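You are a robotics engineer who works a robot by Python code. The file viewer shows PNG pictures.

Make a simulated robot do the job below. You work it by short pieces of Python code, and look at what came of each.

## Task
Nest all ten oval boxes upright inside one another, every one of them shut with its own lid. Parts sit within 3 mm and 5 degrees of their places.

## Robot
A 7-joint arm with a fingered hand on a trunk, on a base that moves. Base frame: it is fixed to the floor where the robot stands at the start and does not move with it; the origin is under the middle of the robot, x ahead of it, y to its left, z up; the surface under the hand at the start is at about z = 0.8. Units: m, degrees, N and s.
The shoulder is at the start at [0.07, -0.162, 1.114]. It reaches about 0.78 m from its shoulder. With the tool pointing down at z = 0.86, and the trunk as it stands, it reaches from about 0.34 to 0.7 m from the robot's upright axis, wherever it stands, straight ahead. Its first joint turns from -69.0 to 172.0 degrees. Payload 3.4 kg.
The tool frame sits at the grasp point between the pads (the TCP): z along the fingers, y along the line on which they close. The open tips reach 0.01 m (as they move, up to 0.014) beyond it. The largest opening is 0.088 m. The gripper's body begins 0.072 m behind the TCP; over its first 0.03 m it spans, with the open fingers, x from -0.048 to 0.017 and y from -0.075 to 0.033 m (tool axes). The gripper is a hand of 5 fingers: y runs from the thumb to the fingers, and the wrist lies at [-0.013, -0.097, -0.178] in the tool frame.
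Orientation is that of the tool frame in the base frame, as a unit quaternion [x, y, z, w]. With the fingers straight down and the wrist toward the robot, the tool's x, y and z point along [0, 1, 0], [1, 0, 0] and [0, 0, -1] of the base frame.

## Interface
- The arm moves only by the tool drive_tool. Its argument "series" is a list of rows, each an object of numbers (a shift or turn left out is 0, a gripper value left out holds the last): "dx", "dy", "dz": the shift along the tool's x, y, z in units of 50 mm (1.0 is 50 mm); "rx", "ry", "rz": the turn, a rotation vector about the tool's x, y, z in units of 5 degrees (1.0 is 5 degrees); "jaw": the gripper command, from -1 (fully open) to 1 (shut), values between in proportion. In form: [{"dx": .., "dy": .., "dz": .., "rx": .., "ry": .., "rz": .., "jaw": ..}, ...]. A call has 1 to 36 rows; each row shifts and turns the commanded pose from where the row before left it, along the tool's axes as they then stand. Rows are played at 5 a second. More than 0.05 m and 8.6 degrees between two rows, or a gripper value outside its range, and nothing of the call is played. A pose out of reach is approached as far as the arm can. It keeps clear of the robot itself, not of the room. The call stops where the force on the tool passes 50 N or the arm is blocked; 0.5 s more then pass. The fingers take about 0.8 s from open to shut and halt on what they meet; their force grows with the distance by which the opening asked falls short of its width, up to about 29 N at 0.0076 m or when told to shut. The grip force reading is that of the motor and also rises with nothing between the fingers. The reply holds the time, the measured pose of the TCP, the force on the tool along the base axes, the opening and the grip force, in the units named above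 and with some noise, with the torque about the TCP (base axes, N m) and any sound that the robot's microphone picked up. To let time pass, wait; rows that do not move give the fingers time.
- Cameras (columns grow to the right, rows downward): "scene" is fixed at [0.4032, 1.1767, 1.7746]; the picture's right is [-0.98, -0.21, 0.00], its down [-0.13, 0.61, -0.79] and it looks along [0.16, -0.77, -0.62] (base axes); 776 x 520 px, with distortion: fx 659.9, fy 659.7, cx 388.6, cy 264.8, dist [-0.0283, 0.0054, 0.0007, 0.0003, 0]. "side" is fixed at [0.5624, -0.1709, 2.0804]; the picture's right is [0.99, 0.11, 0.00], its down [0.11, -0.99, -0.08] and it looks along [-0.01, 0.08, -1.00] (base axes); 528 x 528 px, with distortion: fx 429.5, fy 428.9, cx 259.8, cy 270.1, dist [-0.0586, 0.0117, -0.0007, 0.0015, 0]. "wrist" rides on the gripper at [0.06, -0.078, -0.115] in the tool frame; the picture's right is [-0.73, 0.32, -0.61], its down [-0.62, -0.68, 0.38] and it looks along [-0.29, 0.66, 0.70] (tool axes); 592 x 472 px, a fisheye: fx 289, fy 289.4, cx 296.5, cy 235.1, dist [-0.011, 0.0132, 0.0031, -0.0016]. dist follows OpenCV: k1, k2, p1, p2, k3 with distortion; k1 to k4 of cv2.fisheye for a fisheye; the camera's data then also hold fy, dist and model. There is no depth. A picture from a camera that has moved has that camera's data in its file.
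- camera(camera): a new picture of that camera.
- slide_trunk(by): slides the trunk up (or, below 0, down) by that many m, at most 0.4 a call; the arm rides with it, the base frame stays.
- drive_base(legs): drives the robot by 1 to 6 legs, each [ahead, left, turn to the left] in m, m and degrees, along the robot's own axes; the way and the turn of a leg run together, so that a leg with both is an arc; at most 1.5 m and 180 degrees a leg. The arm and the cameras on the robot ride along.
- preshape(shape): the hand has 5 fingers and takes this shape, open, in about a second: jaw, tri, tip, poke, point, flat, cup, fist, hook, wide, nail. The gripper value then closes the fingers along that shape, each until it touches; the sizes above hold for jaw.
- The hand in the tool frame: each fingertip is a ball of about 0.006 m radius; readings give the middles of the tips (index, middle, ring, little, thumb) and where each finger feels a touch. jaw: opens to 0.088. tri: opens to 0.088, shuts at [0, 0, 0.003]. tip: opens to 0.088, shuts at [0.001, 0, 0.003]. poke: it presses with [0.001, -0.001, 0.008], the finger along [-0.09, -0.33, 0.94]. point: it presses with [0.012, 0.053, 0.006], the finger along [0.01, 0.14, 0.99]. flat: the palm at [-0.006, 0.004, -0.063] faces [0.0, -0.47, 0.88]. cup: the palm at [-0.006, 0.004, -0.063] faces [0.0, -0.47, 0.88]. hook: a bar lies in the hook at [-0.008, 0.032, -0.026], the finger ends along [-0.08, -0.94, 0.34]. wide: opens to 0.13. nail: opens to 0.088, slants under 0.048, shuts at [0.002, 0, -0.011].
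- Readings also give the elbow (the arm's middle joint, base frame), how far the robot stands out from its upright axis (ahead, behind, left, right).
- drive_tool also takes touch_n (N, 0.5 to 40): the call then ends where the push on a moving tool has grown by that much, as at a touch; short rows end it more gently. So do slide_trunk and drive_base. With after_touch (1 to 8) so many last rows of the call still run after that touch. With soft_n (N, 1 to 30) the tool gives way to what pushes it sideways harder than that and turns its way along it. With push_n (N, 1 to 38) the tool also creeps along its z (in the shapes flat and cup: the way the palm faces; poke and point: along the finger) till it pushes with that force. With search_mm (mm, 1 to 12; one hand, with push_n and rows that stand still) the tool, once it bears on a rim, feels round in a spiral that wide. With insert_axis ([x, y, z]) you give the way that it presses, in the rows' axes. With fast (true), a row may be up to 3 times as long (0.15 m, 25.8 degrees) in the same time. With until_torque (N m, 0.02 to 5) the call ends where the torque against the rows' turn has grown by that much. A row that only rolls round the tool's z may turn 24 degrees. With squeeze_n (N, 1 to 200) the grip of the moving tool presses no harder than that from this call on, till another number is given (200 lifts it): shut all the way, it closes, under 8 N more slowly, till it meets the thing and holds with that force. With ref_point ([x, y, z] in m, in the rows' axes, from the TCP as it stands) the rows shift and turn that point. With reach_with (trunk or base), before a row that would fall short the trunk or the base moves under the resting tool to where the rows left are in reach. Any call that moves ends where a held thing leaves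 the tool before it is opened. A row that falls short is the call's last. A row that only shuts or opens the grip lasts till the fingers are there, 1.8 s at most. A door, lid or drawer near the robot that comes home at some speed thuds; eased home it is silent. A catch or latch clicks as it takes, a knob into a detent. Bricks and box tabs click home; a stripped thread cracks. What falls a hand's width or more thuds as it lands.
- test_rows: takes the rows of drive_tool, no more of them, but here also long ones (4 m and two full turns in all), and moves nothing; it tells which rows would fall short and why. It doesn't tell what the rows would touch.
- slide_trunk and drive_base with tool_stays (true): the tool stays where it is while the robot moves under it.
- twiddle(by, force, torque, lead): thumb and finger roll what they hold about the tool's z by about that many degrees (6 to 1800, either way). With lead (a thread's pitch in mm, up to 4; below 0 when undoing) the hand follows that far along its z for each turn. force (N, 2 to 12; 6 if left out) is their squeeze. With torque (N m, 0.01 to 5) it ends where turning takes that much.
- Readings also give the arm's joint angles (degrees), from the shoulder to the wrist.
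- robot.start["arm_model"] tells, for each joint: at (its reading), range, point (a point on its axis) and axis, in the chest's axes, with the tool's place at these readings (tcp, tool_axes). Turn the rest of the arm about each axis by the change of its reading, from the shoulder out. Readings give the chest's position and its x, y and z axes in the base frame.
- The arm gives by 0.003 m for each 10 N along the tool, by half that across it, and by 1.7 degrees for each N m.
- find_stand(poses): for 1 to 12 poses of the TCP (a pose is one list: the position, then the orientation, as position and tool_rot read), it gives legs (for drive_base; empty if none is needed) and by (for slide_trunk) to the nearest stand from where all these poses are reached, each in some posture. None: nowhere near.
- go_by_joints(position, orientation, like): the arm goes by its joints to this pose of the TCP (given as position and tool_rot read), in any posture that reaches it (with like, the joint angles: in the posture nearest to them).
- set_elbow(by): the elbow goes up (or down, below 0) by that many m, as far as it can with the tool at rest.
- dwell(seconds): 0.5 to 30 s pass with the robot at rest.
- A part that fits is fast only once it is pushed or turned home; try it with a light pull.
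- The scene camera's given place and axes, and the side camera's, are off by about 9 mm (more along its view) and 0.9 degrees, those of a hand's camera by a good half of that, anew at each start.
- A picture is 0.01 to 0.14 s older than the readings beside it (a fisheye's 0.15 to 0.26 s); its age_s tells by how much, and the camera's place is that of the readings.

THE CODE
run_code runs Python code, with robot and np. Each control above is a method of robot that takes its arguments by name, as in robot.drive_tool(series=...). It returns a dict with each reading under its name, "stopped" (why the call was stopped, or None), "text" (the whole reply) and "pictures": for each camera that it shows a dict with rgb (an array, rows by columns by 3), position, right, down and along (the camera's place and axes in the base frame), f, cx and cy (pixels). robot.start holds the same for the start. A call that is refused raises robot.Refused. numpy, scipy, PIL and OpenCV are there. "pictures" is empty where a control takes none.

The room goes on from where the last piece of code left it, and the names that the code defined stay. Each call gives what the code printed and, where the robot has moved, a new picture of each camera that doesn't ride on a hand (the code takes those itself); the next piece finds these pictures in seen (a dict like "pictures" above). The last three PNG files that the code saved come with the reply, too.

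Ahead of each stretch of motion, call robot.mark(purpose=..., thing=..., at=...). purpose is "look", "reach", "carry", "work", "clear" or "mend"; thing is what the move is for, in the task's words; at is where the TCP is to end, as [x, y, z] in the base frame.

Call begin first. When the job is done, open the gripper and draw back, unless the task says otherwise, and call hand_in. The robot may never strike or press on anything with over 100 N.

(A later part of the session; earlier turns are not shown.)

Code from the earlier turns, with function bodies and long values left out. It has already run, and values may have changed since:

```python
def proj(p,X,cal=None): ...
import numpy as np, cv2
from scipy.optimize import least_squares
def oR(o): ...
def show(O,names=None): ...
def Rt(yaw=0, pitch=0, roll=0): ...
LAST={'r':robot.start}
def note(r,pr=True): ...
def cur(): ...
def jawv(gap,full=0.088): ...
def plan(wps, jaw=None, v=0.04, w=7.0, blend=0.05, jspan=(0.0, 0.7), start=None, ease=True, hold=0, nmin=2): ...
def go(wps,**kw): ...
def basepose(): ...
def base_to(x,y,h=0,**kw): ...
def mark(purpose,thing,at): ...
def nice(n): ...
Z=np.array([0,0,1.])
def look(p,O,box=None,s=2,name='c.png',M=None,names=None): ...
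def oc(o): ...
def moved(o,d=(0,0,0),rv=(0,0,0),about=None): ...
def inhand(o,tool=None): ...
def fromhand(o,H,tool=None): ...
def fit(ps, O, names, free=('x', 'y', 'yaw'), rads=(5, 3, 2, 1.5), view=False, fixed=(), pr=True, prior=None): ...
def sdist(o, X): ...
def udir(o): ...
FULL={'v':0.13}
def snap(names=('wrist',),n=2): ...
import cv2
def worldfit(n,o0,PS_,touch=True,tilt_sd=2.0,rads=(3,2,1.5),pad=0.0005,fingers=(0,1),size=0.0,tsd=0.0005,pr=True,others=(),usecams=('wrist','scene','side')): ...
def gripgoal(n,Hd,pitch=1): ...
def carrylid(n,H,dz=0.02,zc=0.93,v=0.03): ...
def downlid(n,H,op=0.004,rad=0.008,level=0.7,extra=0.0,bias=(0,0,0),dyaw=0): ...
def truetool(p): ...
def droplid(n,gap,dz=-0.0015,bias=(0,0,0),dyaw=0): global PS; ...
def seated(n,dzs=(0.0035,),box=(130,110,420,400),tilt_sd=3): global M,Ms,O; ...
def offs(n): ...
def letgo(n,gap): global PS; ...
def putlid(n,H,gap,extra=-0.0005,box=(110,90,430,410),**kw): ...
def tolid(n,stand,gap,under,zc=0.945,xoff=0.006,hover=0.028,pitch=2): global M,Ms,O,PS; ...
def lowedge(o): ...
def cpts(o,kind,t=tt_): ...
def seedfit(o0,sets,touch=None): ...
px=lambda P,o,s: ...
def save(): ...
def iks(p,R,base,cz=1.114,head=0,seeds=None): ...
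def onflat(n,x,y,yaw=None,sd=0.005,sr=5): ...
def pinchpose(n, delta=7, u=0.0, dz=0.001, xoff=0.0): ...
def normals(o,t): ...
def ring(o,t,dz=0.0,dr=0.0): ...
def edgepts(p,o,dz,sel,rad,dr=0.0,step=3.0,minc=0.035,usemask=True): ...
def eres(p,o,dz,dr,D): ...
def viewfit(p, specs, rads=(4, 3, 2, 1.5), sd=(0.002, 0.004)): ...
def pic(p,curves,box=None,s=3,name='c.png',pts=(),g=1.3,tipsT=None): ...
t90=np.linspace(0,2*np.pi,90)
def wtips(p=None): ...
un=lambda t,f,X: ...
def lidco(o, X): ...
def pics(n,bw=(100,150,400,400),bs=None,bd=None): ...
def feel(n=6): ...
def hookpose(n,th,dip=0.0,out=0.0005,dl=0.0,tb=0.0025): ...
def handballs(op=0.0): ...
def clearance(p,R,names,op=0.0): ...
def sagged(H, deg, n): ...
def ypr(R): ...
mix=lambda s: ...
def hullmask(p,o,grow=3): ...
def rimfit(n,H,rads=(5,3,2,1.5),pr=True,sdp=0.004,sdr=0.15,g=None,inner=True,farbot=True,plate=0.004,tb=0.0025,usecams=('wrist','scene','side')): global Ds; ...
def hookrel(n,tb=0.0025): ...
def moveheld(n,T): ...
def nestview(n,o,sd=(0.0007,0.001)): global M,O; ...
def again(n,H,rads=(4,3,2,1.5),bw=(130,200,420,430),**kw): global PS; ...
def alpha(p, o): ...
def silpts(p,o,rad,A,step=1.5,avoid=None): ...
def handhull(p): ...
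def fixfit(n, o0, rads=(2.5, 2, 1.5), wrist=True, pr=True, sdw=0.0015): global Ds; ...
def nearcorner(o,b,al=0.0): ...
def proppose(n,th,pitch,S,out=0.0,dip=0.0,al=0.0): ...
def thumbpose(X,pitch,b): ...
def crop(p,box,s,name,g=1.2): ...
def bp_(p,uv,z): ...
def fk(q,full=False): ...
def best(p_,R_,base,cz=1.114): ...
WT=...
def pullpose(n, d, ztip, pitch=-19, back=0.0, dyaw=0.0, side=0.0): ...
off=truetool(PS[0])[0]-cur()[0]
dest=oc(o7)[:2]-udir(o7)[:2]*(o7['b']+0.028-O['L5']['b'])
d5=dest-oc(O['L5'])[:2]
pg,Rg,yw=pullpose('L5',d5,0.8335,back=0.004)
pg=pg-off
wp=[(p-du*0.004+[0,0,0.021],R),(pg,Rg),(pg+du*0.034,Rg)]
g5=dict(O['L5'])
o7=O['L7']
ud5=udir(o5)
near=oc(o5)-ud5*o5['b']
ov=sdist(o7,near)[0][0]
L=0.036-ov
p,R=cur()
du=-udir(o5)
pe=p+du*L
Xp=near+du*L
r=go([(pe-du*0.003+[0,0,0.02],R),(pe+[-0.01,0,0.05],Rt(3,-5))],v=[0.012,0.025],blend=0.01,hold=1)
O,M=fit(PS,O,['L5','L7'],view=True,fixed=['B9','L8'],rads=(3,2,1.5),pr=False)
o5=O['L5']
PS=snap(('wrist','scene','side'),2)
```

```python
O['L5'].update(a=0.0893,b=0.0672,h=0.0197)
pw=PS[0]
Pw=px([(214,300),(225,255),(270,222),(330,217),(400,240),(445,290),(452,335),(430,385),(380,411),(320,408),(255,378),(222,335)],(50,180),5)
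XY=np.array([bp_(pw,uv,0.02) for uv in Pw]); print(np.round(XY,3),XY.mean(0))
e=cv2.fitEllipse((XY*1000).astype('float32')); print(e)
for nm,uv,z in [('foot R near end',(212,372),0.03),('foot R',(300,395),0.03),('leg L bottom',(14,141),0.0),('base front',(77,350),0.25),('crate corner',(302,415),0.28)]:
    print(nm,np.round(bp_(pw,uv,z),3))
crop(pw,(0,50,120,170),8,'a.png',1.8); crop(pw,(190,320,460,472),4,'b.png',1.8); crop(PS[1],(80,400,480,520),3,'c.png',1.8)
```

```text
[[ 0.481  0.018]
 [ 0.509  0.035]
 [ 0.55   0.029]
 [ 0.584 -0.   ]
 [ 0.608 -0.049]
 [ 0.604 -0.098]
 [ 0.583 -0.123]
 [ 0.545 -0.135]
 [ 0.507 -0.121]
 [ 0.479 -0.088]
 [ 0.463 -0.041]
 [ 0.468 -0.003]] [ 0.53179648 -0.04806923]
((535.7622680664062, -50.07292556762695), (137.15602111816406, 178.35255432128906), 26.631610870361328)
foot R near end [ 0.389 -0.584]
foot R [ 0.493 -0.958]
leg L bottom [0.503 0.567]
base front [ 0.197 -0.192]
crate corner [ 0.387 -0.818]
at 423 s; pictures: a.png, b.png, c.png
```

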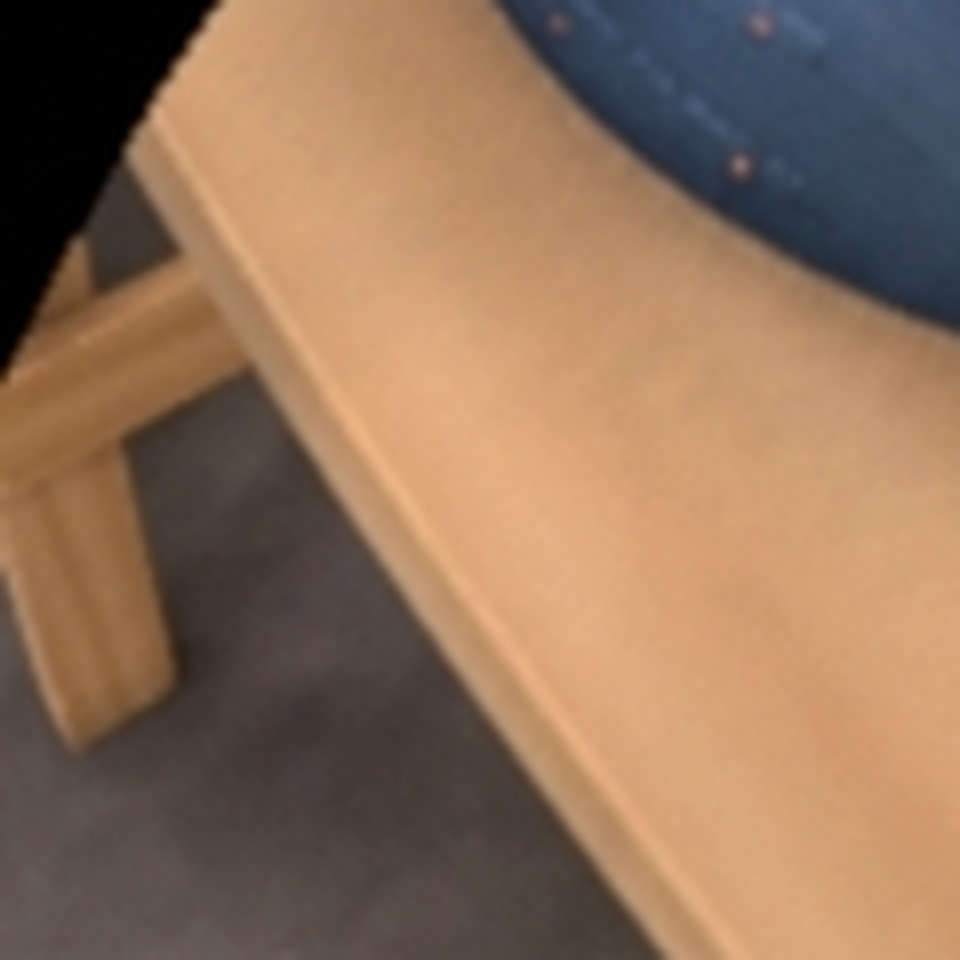

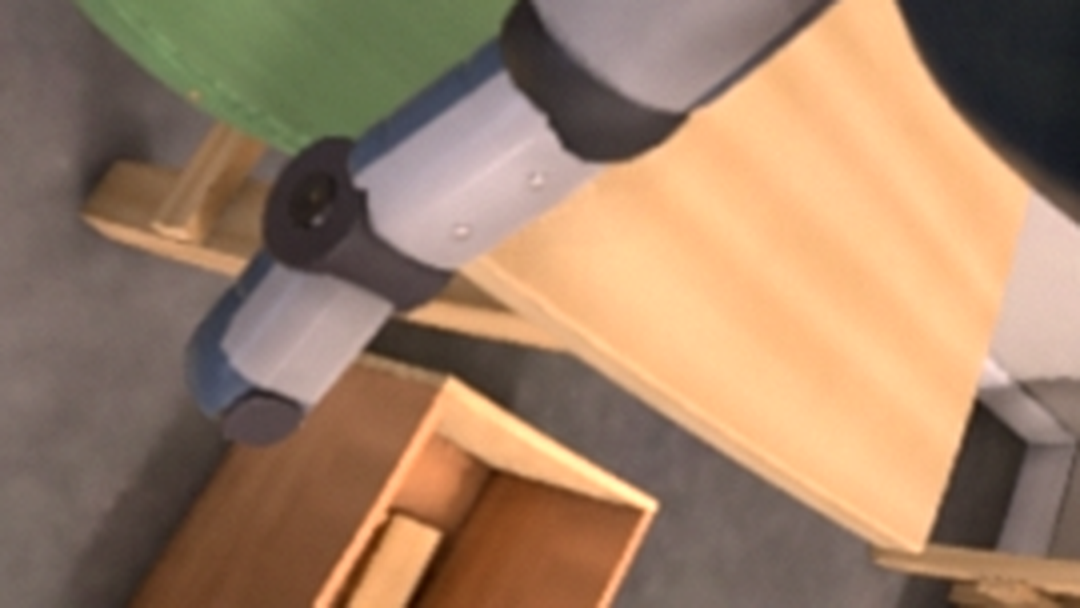

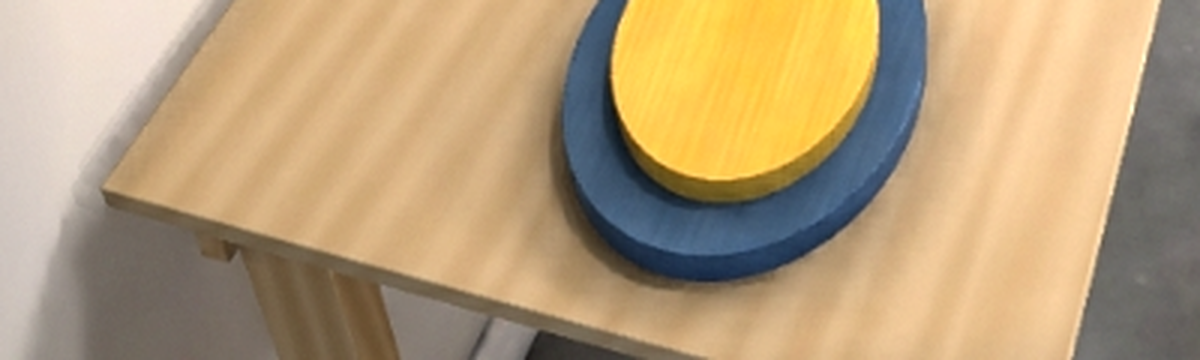

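```python
Xg=np.array([0.476,-0.080,0.012]); Rf=Rt(26.6,0)
for base in [(-0.12,0.01),(-0.12,0.05),(-0.12,-0.03),(-0.10,0.0)]:
    for cz in (0.53,0.56): print(base,cz,best(Xg,Rf,base,cz))
mark('mend',nice('L5'),Xg)
note(robot.preshape(shape='tri')); FULL['v']=0.088
base_to(-0.12,0.0)
r=LAST['r']; p,R=cur(); print(np.round(p+np.array(r['fingertips'])@R.T,3))
if p[0]<0.245:
    note(robot.slide_trunk(by=-0.4)); note(robot.slide_trunk(by=-0.18))
PS=snap(('wrist',),2); crop(PS[0],None,2,'a.png',1.6)
```

```text
(-0.12, 0.01) 0.53 (array([ 45.,  12., -60.,  35.,  58., -27., -13.]), 0.0, 33)
(-0.12, 0.01) 0.56 (array([ 49.,   3., -72.,  12.,  98., -19., -44.]), 0.0064, 10)
(-0.12, 0.05) 0.53 (array([ 44.,  16., -57.,  35.,  66., -28., -22.]), 0.0, 33)
(-0.12, 0.05) 0.56 (array([ 46.,   8., -59.,  15.,  89., -23., -48.]), 0.0082, 13)
(-0.12, -0.03) 0.53 (array([ 45.,   7., -61.,  32.,  52., -27.,  -6.]), 0.0, 30)
(-0.12, -0.03) 0.56 (array([ 48.,   1., -77.,  14.,  87., -17., -28.]), 0.0094, 12)
(-0.1, 0.0) 0.53 (array([ 52.,  19., -92.,  47.,  56., -20.,  21.]), 0.0, 42)
(-0.1, 0.0) 0.56 (array([ 43.,  10., -64.,  31.,  61., -22., -13.]), 0.0, 29)
t 424.3 pos [0.3581, -0.3014, 0.8969] yaw 3.2 pitch -5.5 roll -0.0 F [0.0, -0.1, 0.7] T [-0.05, 0.04, 0.01] gap 0.083 ff 0.0 
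   q [70.5, 98.7, -80.0, 136.9, 63.6, -56.9, 43.6] chest [0.005, 0.0133, 1.1128] 
t 426.2 pos [0.2328, -0.3141, 0.8968] yaw 3.2 pitch -5.4 roll -0.0 F [0.6, 0.2, -0.8] T [-0.02, -0.02, -0.03] gap 0.086 ff 0.0 
   q [70.5, 98.8, -80.0, 136.9, 63.6, -56.9, 43.6] chest [-0.1207, -0.0005, 1.1127] 
[[ 0.282 -0.304  0.89 ]
 [ 0.283 -0.32   0.889]
 [ 0.232 -0.336  0.944]
 [ 0.232 -0.345  0.949]
 [ 0.184 -0.318  0.901]]
t 432.5 pos [0.2352, -0.3142, 0.4985] yaw 3.2 pitch -5.5 roll -0.0 F [0.2, -0.1, -0.1] T [0.0, -0.01, -0.02] gap 0.086 ff 0.0 
   q [72.5, 98.8, -81.9, 136.8, 63.6, -57.0, 43.3] chest [-0.1194, 0.0012, 0.7152] 
t 435.4 pos [0.2349, -0.3143, 0.3182] yaw 3.2 pitch -5.4 roll -0.0 F [-0.2, -0.6, -0.2] T [0.02, 0.01, -0.02] gap 0.086 ff 0.1 
   q [72.8, 98.7, -82.4, 136.6, 63.4, -56.9, 43.3] chest [-0.1185, 0.0012, 0.5356]
at 435 s; pictures: scene, side, a.png
```

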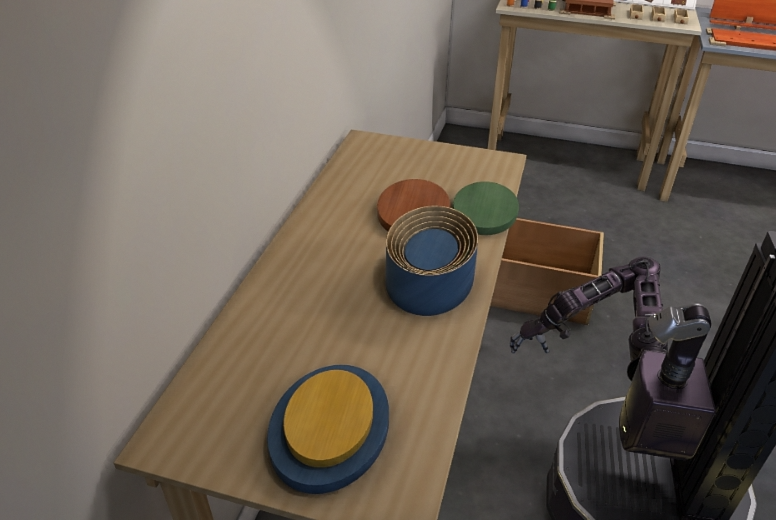

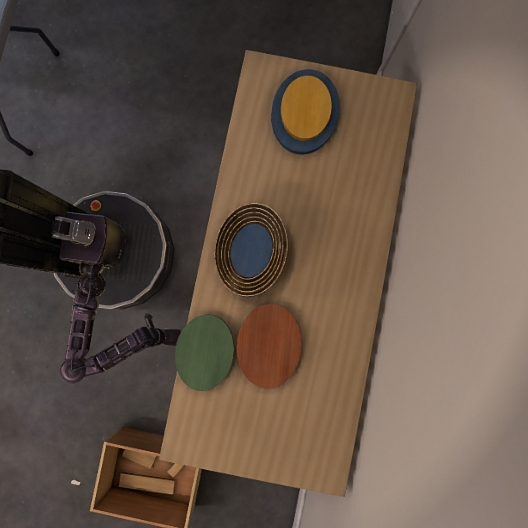

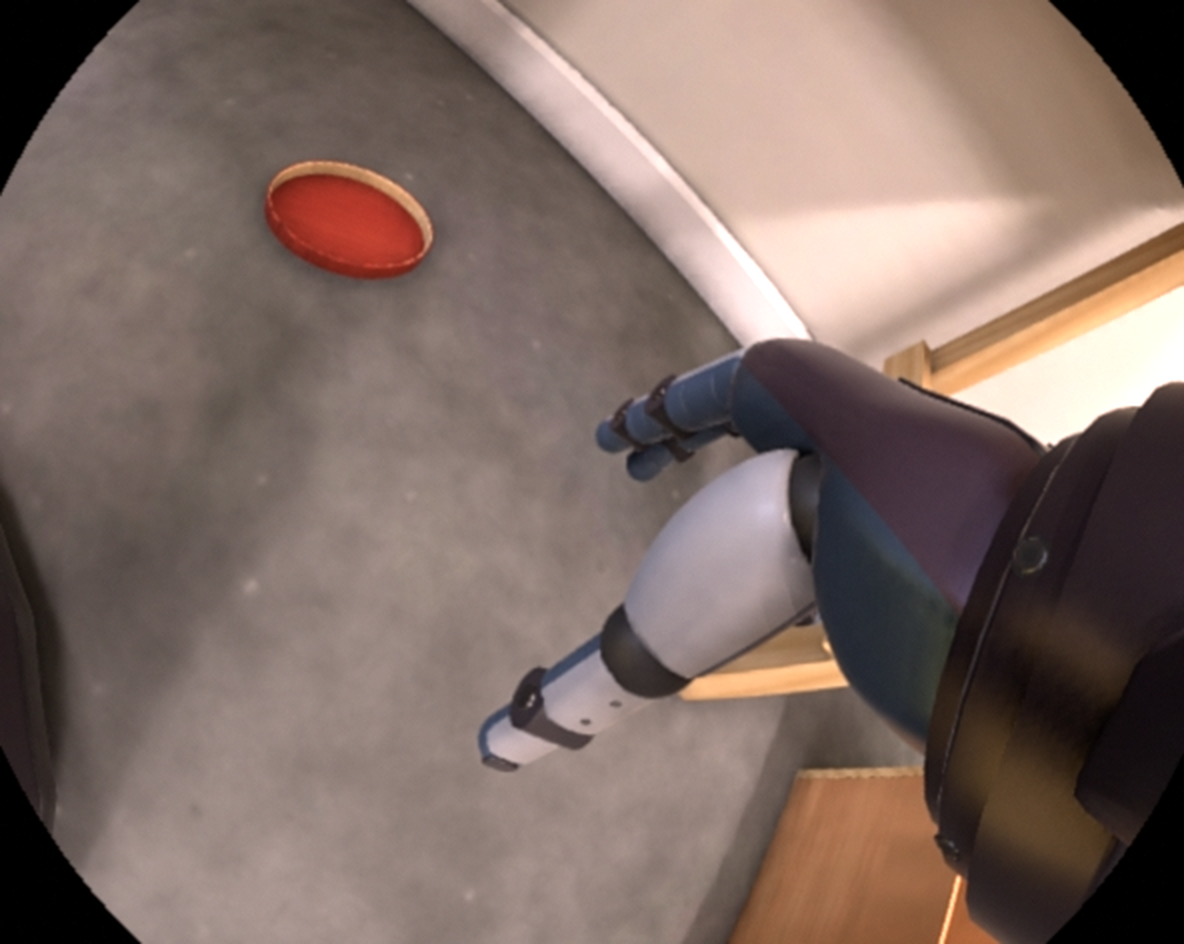

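```python
pw=PS[0]
Pw=np.array([(266,200),(277,172),(315,161),(365,168),(410,195),(433,232),(425,255)])/2-0.25
g=dict(O['L5'],x=0.536,y=-0.05,z=0.0197,yaw=np.radians(116.6),tx=0.,ty=0.)
def flatseed(g,p,P,free_z=False):
    def mk(x): return dict(g,x=g['x']+x[0],y=g['y']+x[1],yaw=g['yaw']+x[2])
    def f(x):
        uv=proj(p,ring(mk(x),np.linspace(0,2*np.pi,1441))); return np.r_[np.sqrt(((P[:,None]-uv[None])**2).sum(2).min(1)+0.05),x[2]/0.1]
    return mk(least_squares(f,np.zeros(3),x_scale=[.001,.001,.02],jac='3-point',diff_step=None).x)
g=flatseed(g,pw,Pw); print(g['x'],g['y'],np.degrees(g['yaw'])); O['L5']=g
yw=np.degrees(g['yaw'])-90; Rf=Rt(yw,0); ud_=np.array([np.cos(np.radians(yw)),np.sin(np.radians(yw)),0])
Xg=np.r_[(oc(g)-ud_*(g['b']-0.00125))[:2],0.016]
wp=[(Xg+[-0.03,-0.03,0.10],Rt(yw-4,0)),(Xg+[0,0,0.04],Rf)]
t=robot.test_rows(series=plan(wp+[(Xg,Rf)]))['text']; print(t)
if t.startswith('every row is in reach'):
    mark('mend',nice('L5'),Xg)
    go(wp,v=[0.042,0.02],blend=0.04,jaw=jawv(0.03),hold=2)
    PS=snap(('wrist',),2); pic(PS[0],[ring(g,t90),ring(g,t90,-g['h'])],None,2,'a.png',g=1.5)
```

```text
0.5342060073197331 -0.05374542249033801 117.80688559453002
every row is in reach
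fingertips at the last pose, as now bent (base frame): [[0.517, -0.055, 0.012], [0.524, -0.069, 0.012], [0.481, -0.106, 0.061], [0.484, -0.115, 0.067], [0.432, -0.108, 0.013]]
t 439.4 pos [0.4765, -0.0858, 0.0531] yaw 27.7 pitch 0.2 roll -0.1 F [-0.2, -0.6, 0.0] T [0.02, -0.03, 0.0] gap 0.028 ff 0.0 
   q [57.6, 22.0, -94.9, 52.2, 60.9, -22.3, 19.3] chest [-0.1185, 0.0006, 0.536] ['mean force: [0.13, -0.19, -0.11]', "joints allow a turn about the tool's z of: [0.0, 0.0]"]
at 439 s; pictures: scene, side, a.png
```

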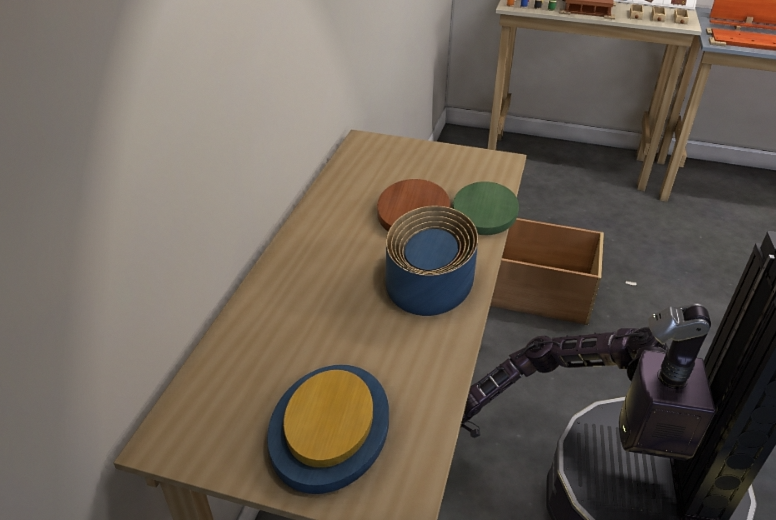

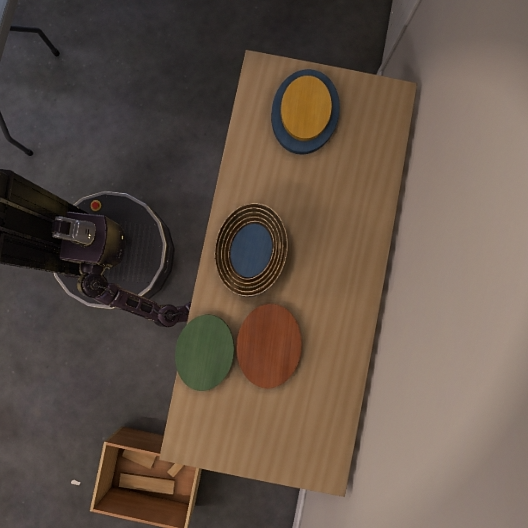

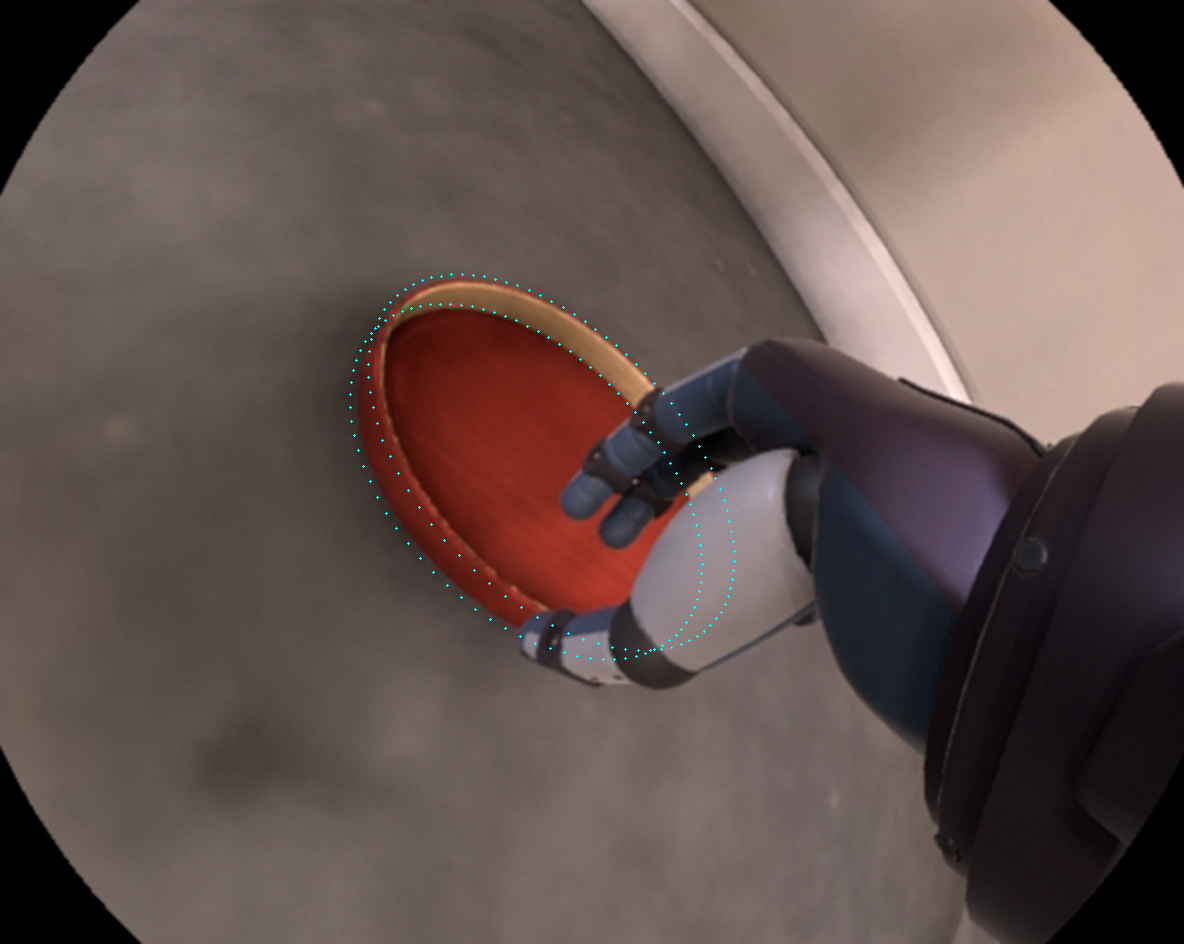

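```python
pw=PS[0]
A_=np.array([(410,295),(440,283),(470,280),(530,291),(590,324),(650,383),(712,470)])/2-0.25
B_=np.array([(358,400),(362,450),(385,503),(430,556),(480,600),(515,624)])/2-0.25
C_=np.array([(386,380),(396,440),(431,500),(491,570),(545,607)])/2-0.25
tt=np.linspace(0,2*np.pi,2881)
def mk(x): return dict(g,x=g['x']+x[0],y=g['y']+x[1],yaw=g['yaw']+x[2],z=g['z']+x[3])
def f(x):
    o=mk(x); r=[]
    for P,dz,dr in ((A_,0,0),(B_,-o['h'],0),(C_,0,-0.0025)):
        uv=proj(pw,ring(o,tt,dz,dr)); r.append(np.sqrt(((P[:,None]-uv[None])**2).sum(2).min(1)+0.05)/0.5)
    return np.r_[np.concatenate(r),x[3]/0.003]
s=least_squares(f,np.zeros(4),x_scale=[.001,.001,.02,.001],jac='3-point'); g2=mk(s.x); print(s.x,s.cost,g2['x'],g2['y'],np.degrees(g2['yaw']),g2['z'])
print(truetool(pw)[0]-cur()[0])
pic(pw,[ring(g2,t90),ring(g2,t90,-g2['h'])],(160,120,400,360),4,'a.png',g=1.5,tipsT=wtips()[[0,1,4]])
```

```text
[ 0.00495693 -0.00026354  0.0293539  -0.00342001] 35.95669706281563 0.5391629357981808 -0.054008964096866445 119.48874042482562 0.016279991824374184
[ 0.00227419  0.00015819 -0.00036062]
at 439 s; pictures: a.png
```

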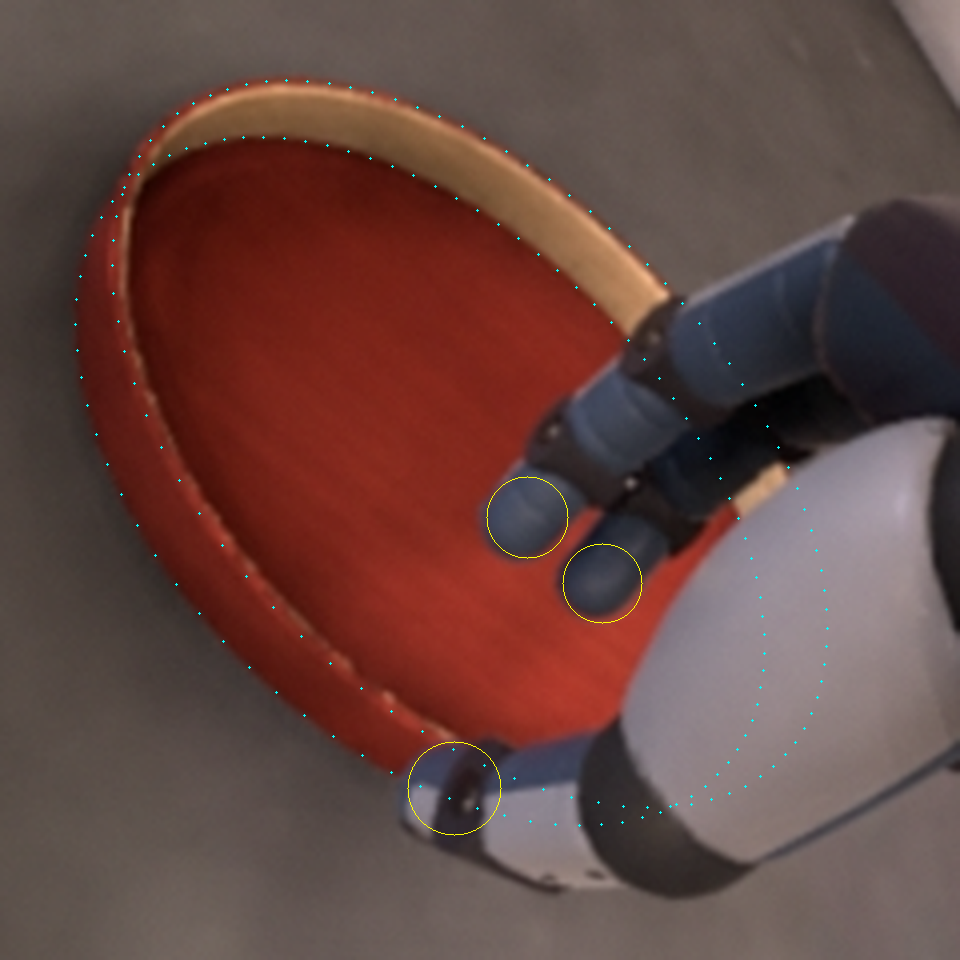

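```python
g=g2; O['L5']=g; off=truetool(pw)[0]-cur()[0]; off[2]=0
yw=np.degrees(g['yaw'])-90-0.7; Rf=Rt(yw,0); ud_=np.array([np.cos(np.radians(yw)),np.sin(np.radians(yw)),0])
Xg=np.r_[(oc(g)-ud_*(g['b']-0.00125))[:2],0.011]-off
mark('mend',nice('L5'),Xg)
r=go([(Xg+[0,0,0.018],Rf),(Xg,Rf)],v=[0.008,0.003],blend=0.004,touch_n=2.0)
print(r.get('touch'))
p,R=cur()
r=go([(p+[0,0,0.0012],R)],v=0.003,jaw=1,jspan=(0,0.01),squeeze_n=18,hold=5)
feel(1)
PS=snap(('wrist',),2); crop(PS[0],(160,120,400,400),3.5,'a.png',1.5)
```

```text
t 442.4 pos [0.4781, -0.0842, 0.0141] yaw 28.7 pitch 0.1 roll 0.2 F [0.9, 0.0, -0.2] T [0.02, -0.02, 0.02] gap 0.0282 ff 0.0 STOP: stopped in row 11: the force on the tool changed by as much as was asked; the commanded pose now lies on the row's line, as far along as the tool got
   q [53.4, 13.6, -93.0, 33.1, 87.1, -17.4, -11.7] chest [-0.117, 0.0003, 0.5338] ["joints allow a turn about the tool's z of: [0.0, 0.0]", "stopped in row 11: the force on the tool changed by as much as was asked; the commanded pose now lies on the row's line, as far along as the tool got"]
None
t 444.8 pos [0.4795, -0.0858, 0.0149] yaw 28.7 pitch 0.2 roll 0.3 F [0.3, 0.1, 0.2] T [0.01, -0.05, -0.02] gap 0.0001 ff 17.6 
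   q [53.6, 13.8, -93.3, 33.5, 86.7, -17.3, -10.9] chest [-0.117, 0.0003, 0.5338] ['mean force: [-0.02, 0.09, 0.08]', 'touch: [[0.0093, 0.0012, 0.0048], [-0.0081, 0.0026, 0.0019], -, -, [0.001, -0.0027, 0.0033]]', "joints allow a turn about the tool's z of: [0.0, 0.0]"]
index tip [10.1  3.4  2.9] contact [9.3 1.2 4.8] normal toward tip side 41 deg
middle tip [-7.7  5.4  2. ] contact [-8.1  2.6  1.9] normal toward tip side -2 deg
thumb tip [ 1.1 -5.8  3.2] contact [ 1.  -2.7  3.3] normal toward tip side 2 deg
at 445 s; pictures: scene, side, a.png
```

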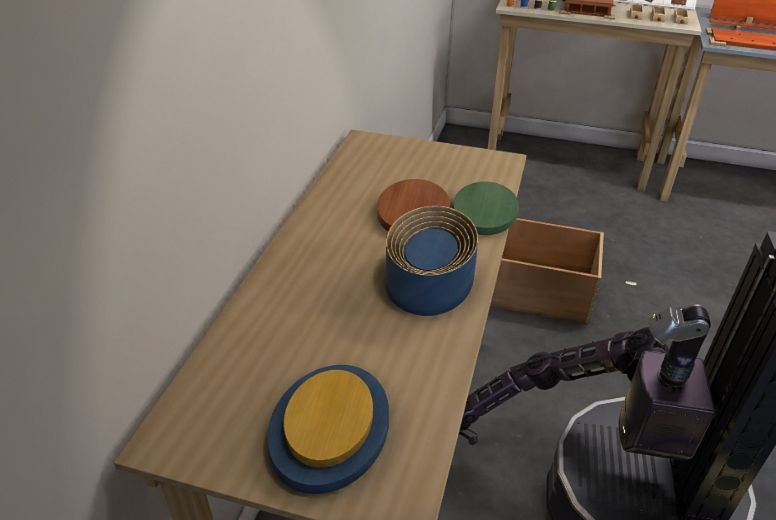

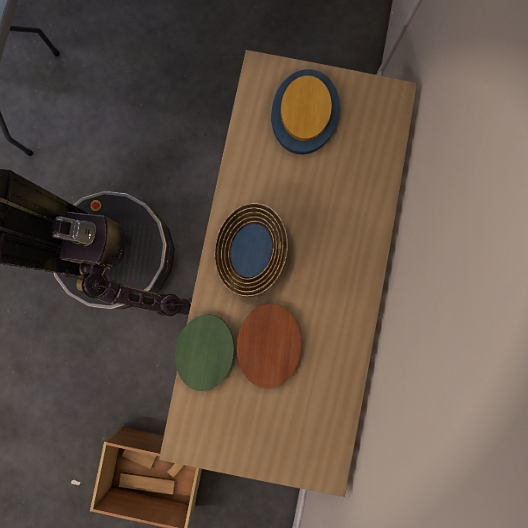

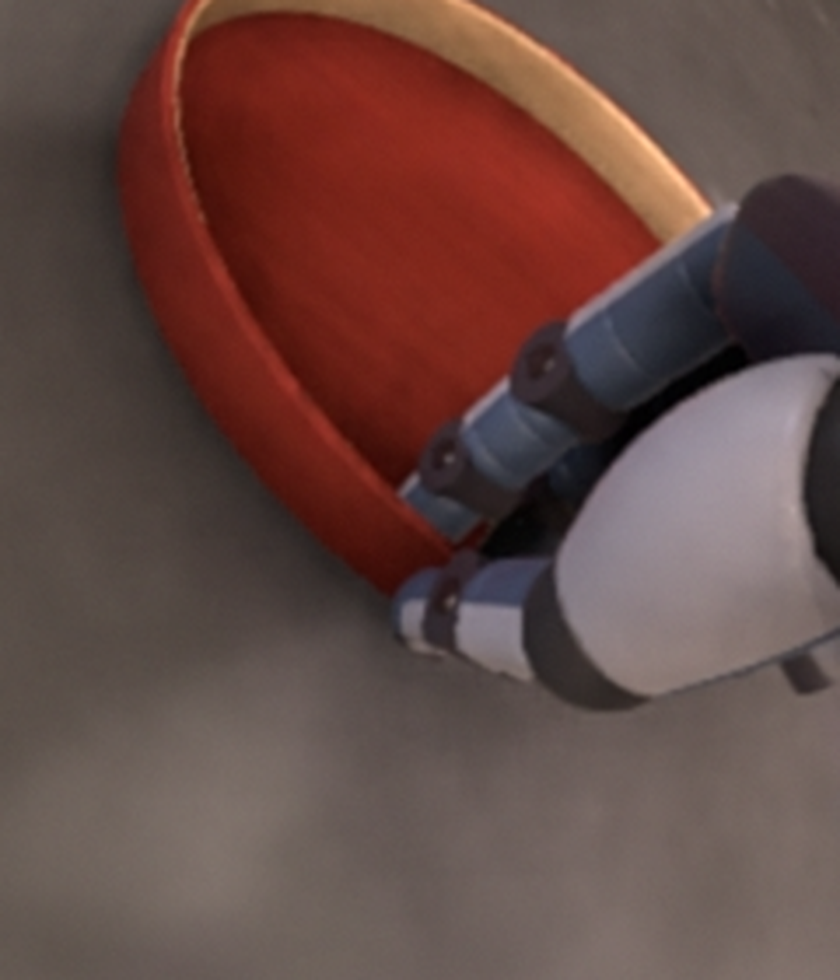

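```python
p,R=cur(); PSg=PS
mark('mend',nice('L5'),p+[0,0,0.04])
r=go([(p+[-0.004,-0.002,0.04],R)],v=0.008,hold=3)
feel(1)
PS=snap(('wrist',),2); crop(PS[0],None,2,'a.png',1.5); crop(PSg[0],None,2,'b.png',1.5)
```

```text
t 446.9 pos [0.4767, -0.0869, 0.0545] yaw 28.7 pitch 0.2 roll 0.1 F [1.0, -0.6, -0.3] T [-0.06, -0.01, 0.0] gap 0.0001 ff 18.0 
   q [59.1, 22.5, -97.8, 52.9, 64.2, -21.3, 18.2] chest [-0.1169, 0.0002, 0.5338] ['mean force: [-0.1, 0.16, -0.81]', 'touch: [[0.0057, 0.0012, 0.0029], [-0.005, 0.0024, 0.0013], -, -, [0.0006, -0.0022, 0.0035]]', "joints allow a turn about the tool's z of: [0.0, 0.0]"]
index tip [5.6 5.  2.3] contact [5.7 1.2 2.9] normal toward tip side 9 deg
middle tip [-5.1  6.   2.7] contact [-5.   2.4  1.3] normal toward tip side -21 deg
thumb tip [ 0.2 -5.   2.1] contact [ 0.6 -2.2  3.5] normal toward tip side 27 deg
at 447 s; pictures: scene, side, a.png, b.png
```

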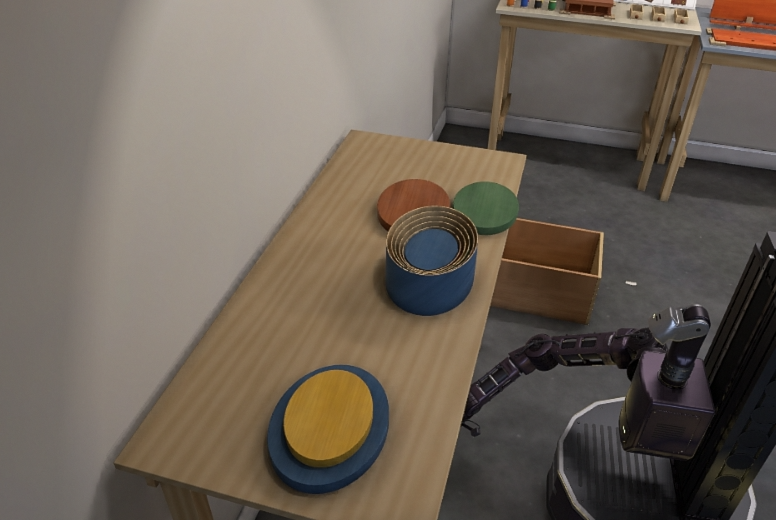

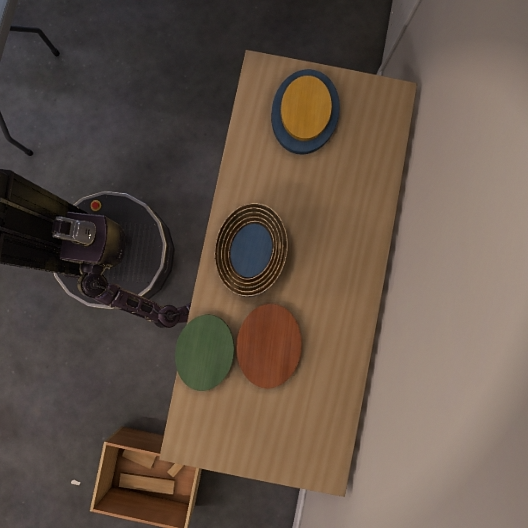

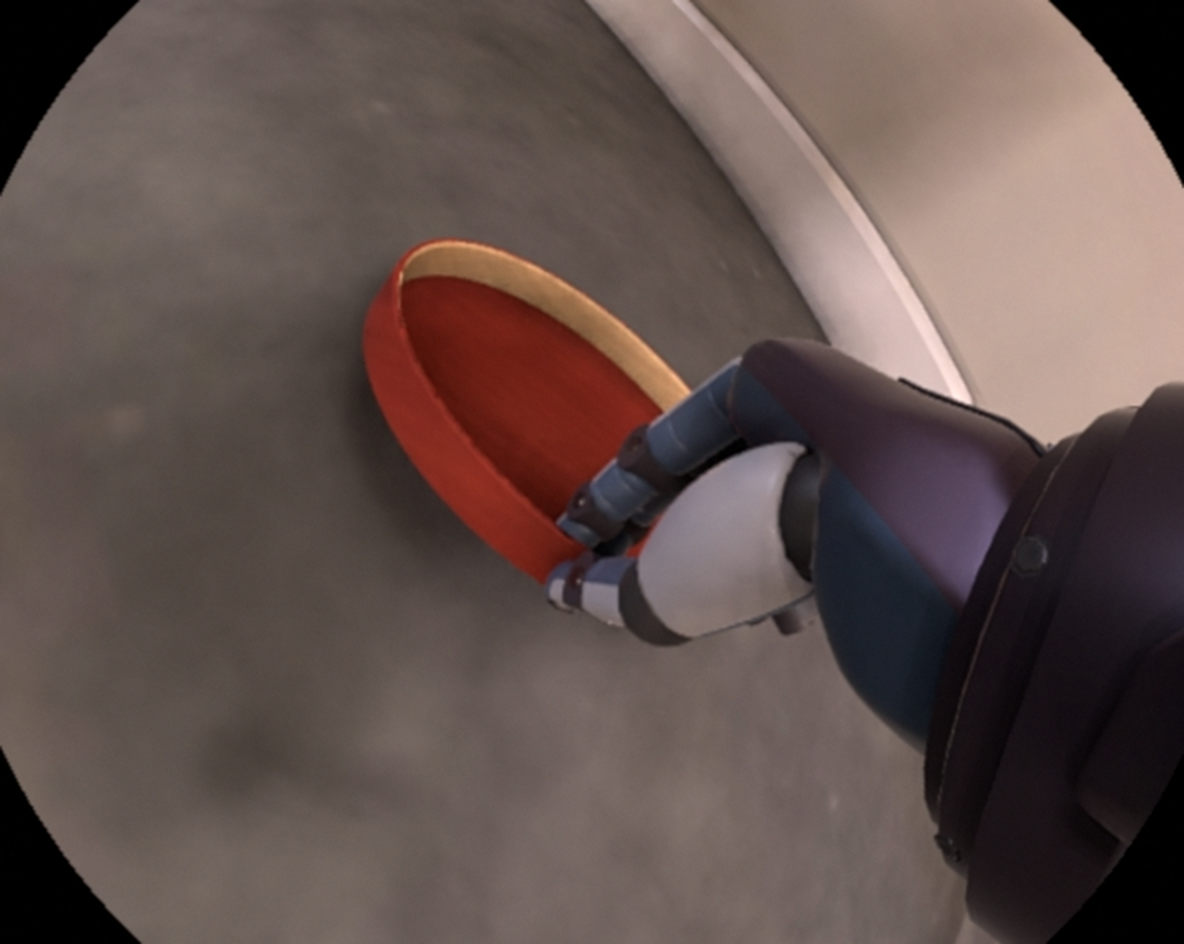

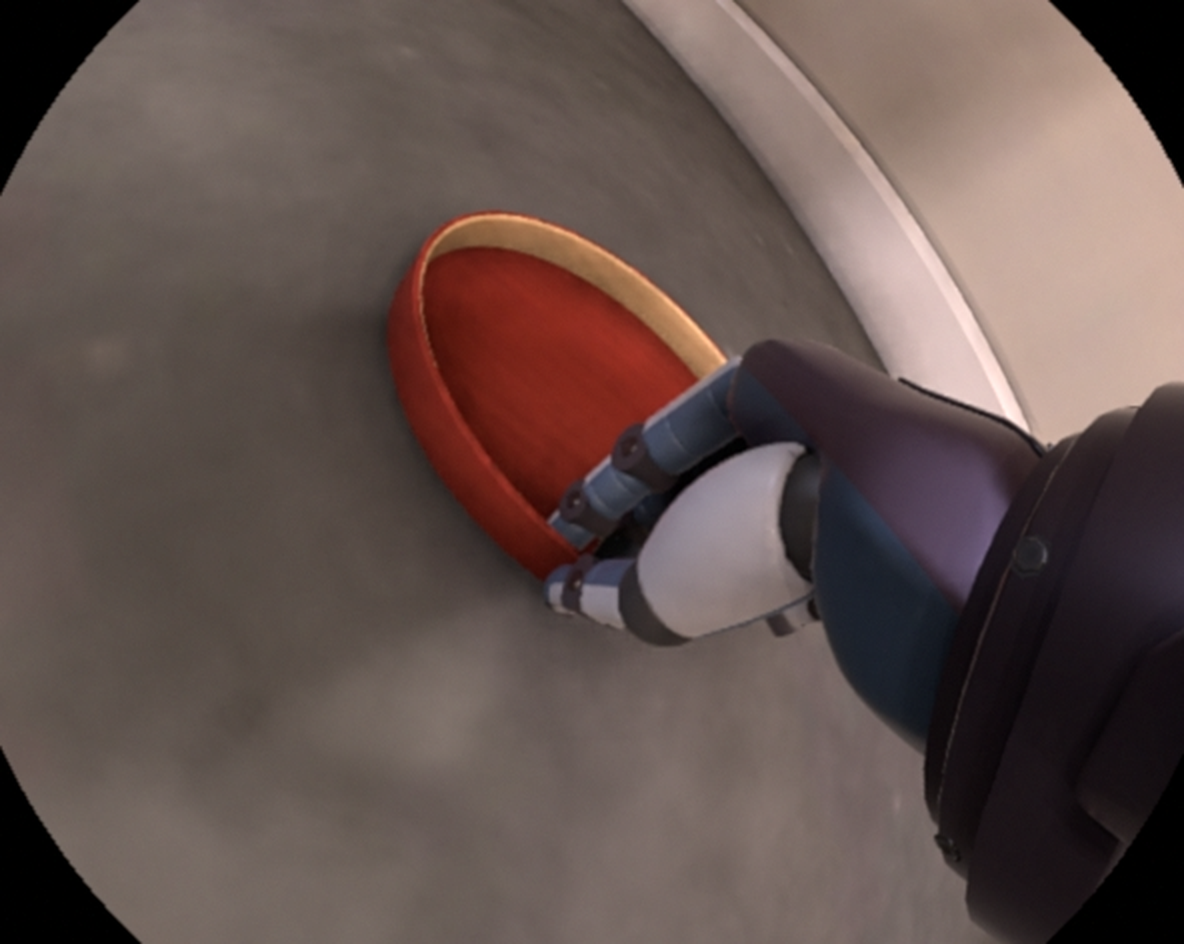

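```python
def invfit(p,g,sets,sd=0.004,sr=0.3):
    tt=np.linspace(0,2*np.pi,2881); piv=truetool(p)[0]
    mk=lambda x:moved(g,d=x[:3],rv=x[3:],about=piv)
    def f(x):
        o=mk(x); r=[]
        for P,dz,dr in sets:
            uv=proj(p,ring(o,tt,dz,dr)); r.append(np.sqrt(((np.array(P)[:,None]/2-0.25-uv[None])**2).sum(2).min(1)+0.05)/0.5)
        return np.r_[np.concatenate(r),x[:3]/sd,x[3:]/sr]
    s=least_squares(f,np.zeros(6),x_scale=[.001]*3+[.02]*3,jac='3-point'); print(np.round(s.x[:3]*1000,1),np.round(np.degrees(s.x[3:]),1),s.cost); return mk(s.x)
h_=g['h']
ga=invfit(PSg[0],dict(g,z=0.0197),[([(430,237),(460,216),(495,211),(560,226),(640,272),(722,352)],0,0),([(388,320),(394,380),(425,450),(480,520),(540,578)],-h_,0),([(422,290),(432,370),(470,440),(545,517)],0,-0.0025)],sd=0.002,sr=0.05)
Hg=inhand(ga,truetool(PSg[0])); gb=fromhand(ga,Hg,truetool(PS[0]))
gb=moved(gb,rv=np.cross(Z,ud_)*np.radians(14),about=truetool(PS[0])[0])
gb=invfit(PS[0],gb,[([(402,260),(425,243),(450,239),(520,258),(610,314),(688,386)],0,0),([(364,340),(373,390),(410,462),(470,528),(540,580)],-h_,0),([(401,305),(415,365),(470,440),(555,522)],0,-0.0025)],sd=0.002)
show({'a':ga,'b':gb},['a','b']); print('lowest',ring(gb,t90,-h_)[:,2].min(), 'tilt',np.degrees(np.arccos(oR(gb)[2,2])))
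pic(PS[0],[ring(gb,t90),ring(gb,t90,-h_)],(160,100,400,340),4,'a.png',g=1.5,tipsT=wtips()[[0,1,4]])
```

```text
[ 0.2  3.6 -6.1] [ 0.4 -1.1  2.1] 37.00097807250582
[2.2 0.6 1.3] [ 1.6 -1.7  4. ] 13.720976595794188
a x 0.5381 y -0.0482 z 0.0150 yaw 121.6  len 178.6 wid 134.4 h 19.7 tilt 0.4 -1.1
b x 0.5339 y -0.0484 z 0.0424 yaw 125.7  len 178.6 wid 134.4 h 19.7 tilt -5.6 9.0
lowest 0.010700902303010185 tilt 10.593808081477427
at 447 s; pictures: a.png
```

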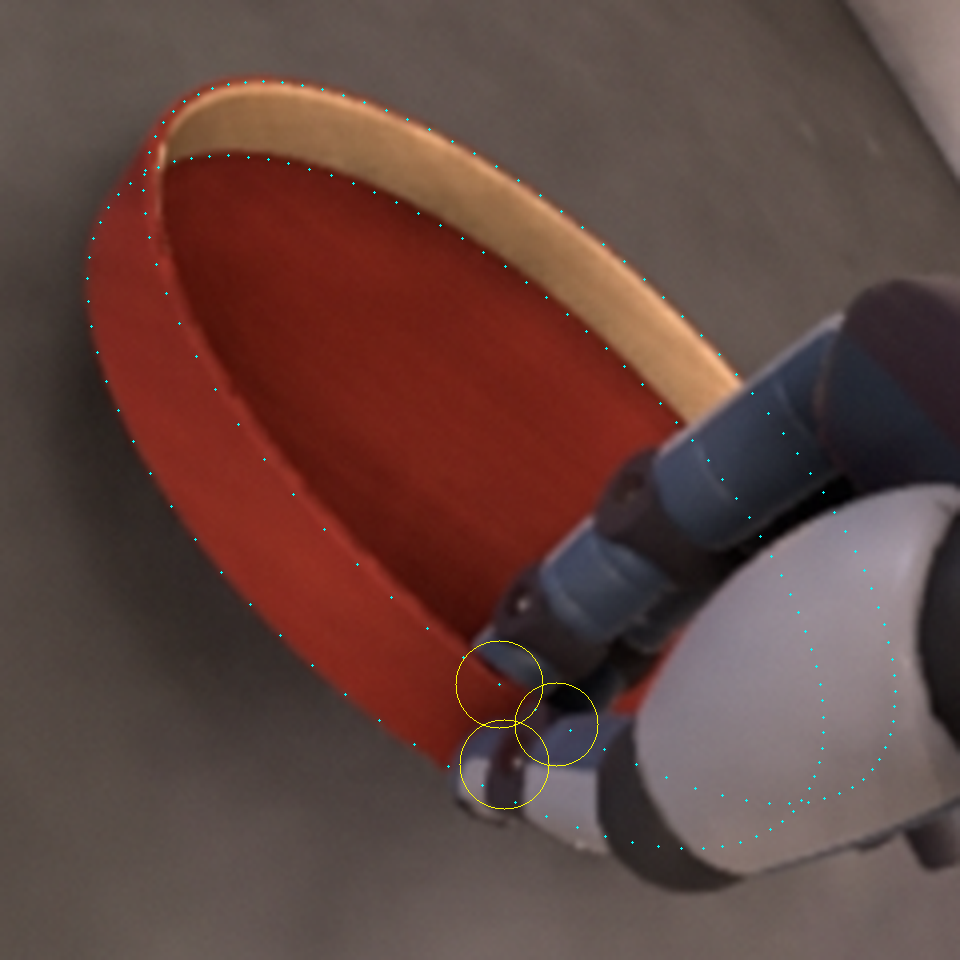

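```python
PSh=PS; HL5=inhand(gb,truetool(PS[0]))
p,R=cur(); wp=[(np.array([0.43,-0.14,0.14]),Rt(22,6)),(np.array([0.275,-0.31,0.30]),Rt(-4,11))]
t=robot.test_rows(series=plan(wp))['text']; print(t)
if t.startswith('every row is in reach'):
    mark('mend',nice('L5'),[0.31,-0.32,0.84])
    go(wp,v=0.022,w=3,blend=0.06,hold=2)
    feel(1)
    PS=snap(('wrist',),2); gb=fromhand(gb,HL5,truetool(PS[0])); pic(PS[0],[ring(gb,t90),ring(gb,t90,-h_)],(160,100,400,340),4,'a.png',g=1.5,tipsT=wtips()[[0,1,4]])
```

```text
every row is in reach
fingertips at the last pose, as now bent (base frame): [[0.28, -0.303, 0.301], [0.281, -0.315, 0.301], [0.26, -0.329, 0.357], [0.257, -0.339, 0.36], [0.271, -0.309, 0.3]]
t 451.2 pos [0.2757, -0.3102, 0.3037] yaw -3.6 pitch 10.7 roll -0.3 F [-0.5, 0.4, 0.5] T [-0.04, 0.0, 0.01] gap 0.0001 ff 17.6 
   q [54.1, 96.2, -75.9, 138.7, 27.6, -48.9, 73.8] chest [-0.1196, 0.0001, 0.5344] ['mean force: [-0.18, 0.34, -0.24]', 'touch: [[0.003, -0.0037, -0.0057], [-0.0101, 0.0084, 0.0026], -, -, [-0.0107, 0.0046, 0.0003]]', "joints allow a turn about the tool's z of: [30.0, -20.0]"]
index tip [ 5.9 -3.   0.7] contact [ 3.  -3.7 -5.7] normal toward tip side -84 deg
middle tip [-8.2  8.3  4.1] contact [-10.1   8.4   2.6] normal toward tip side -86 deg
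thumb tip [-13.1   5.   -2.4] contact [-10.7   4.6   0.3] normal toward tip side 82 deg
at 451 s; pictures: scene, side, a.png
```

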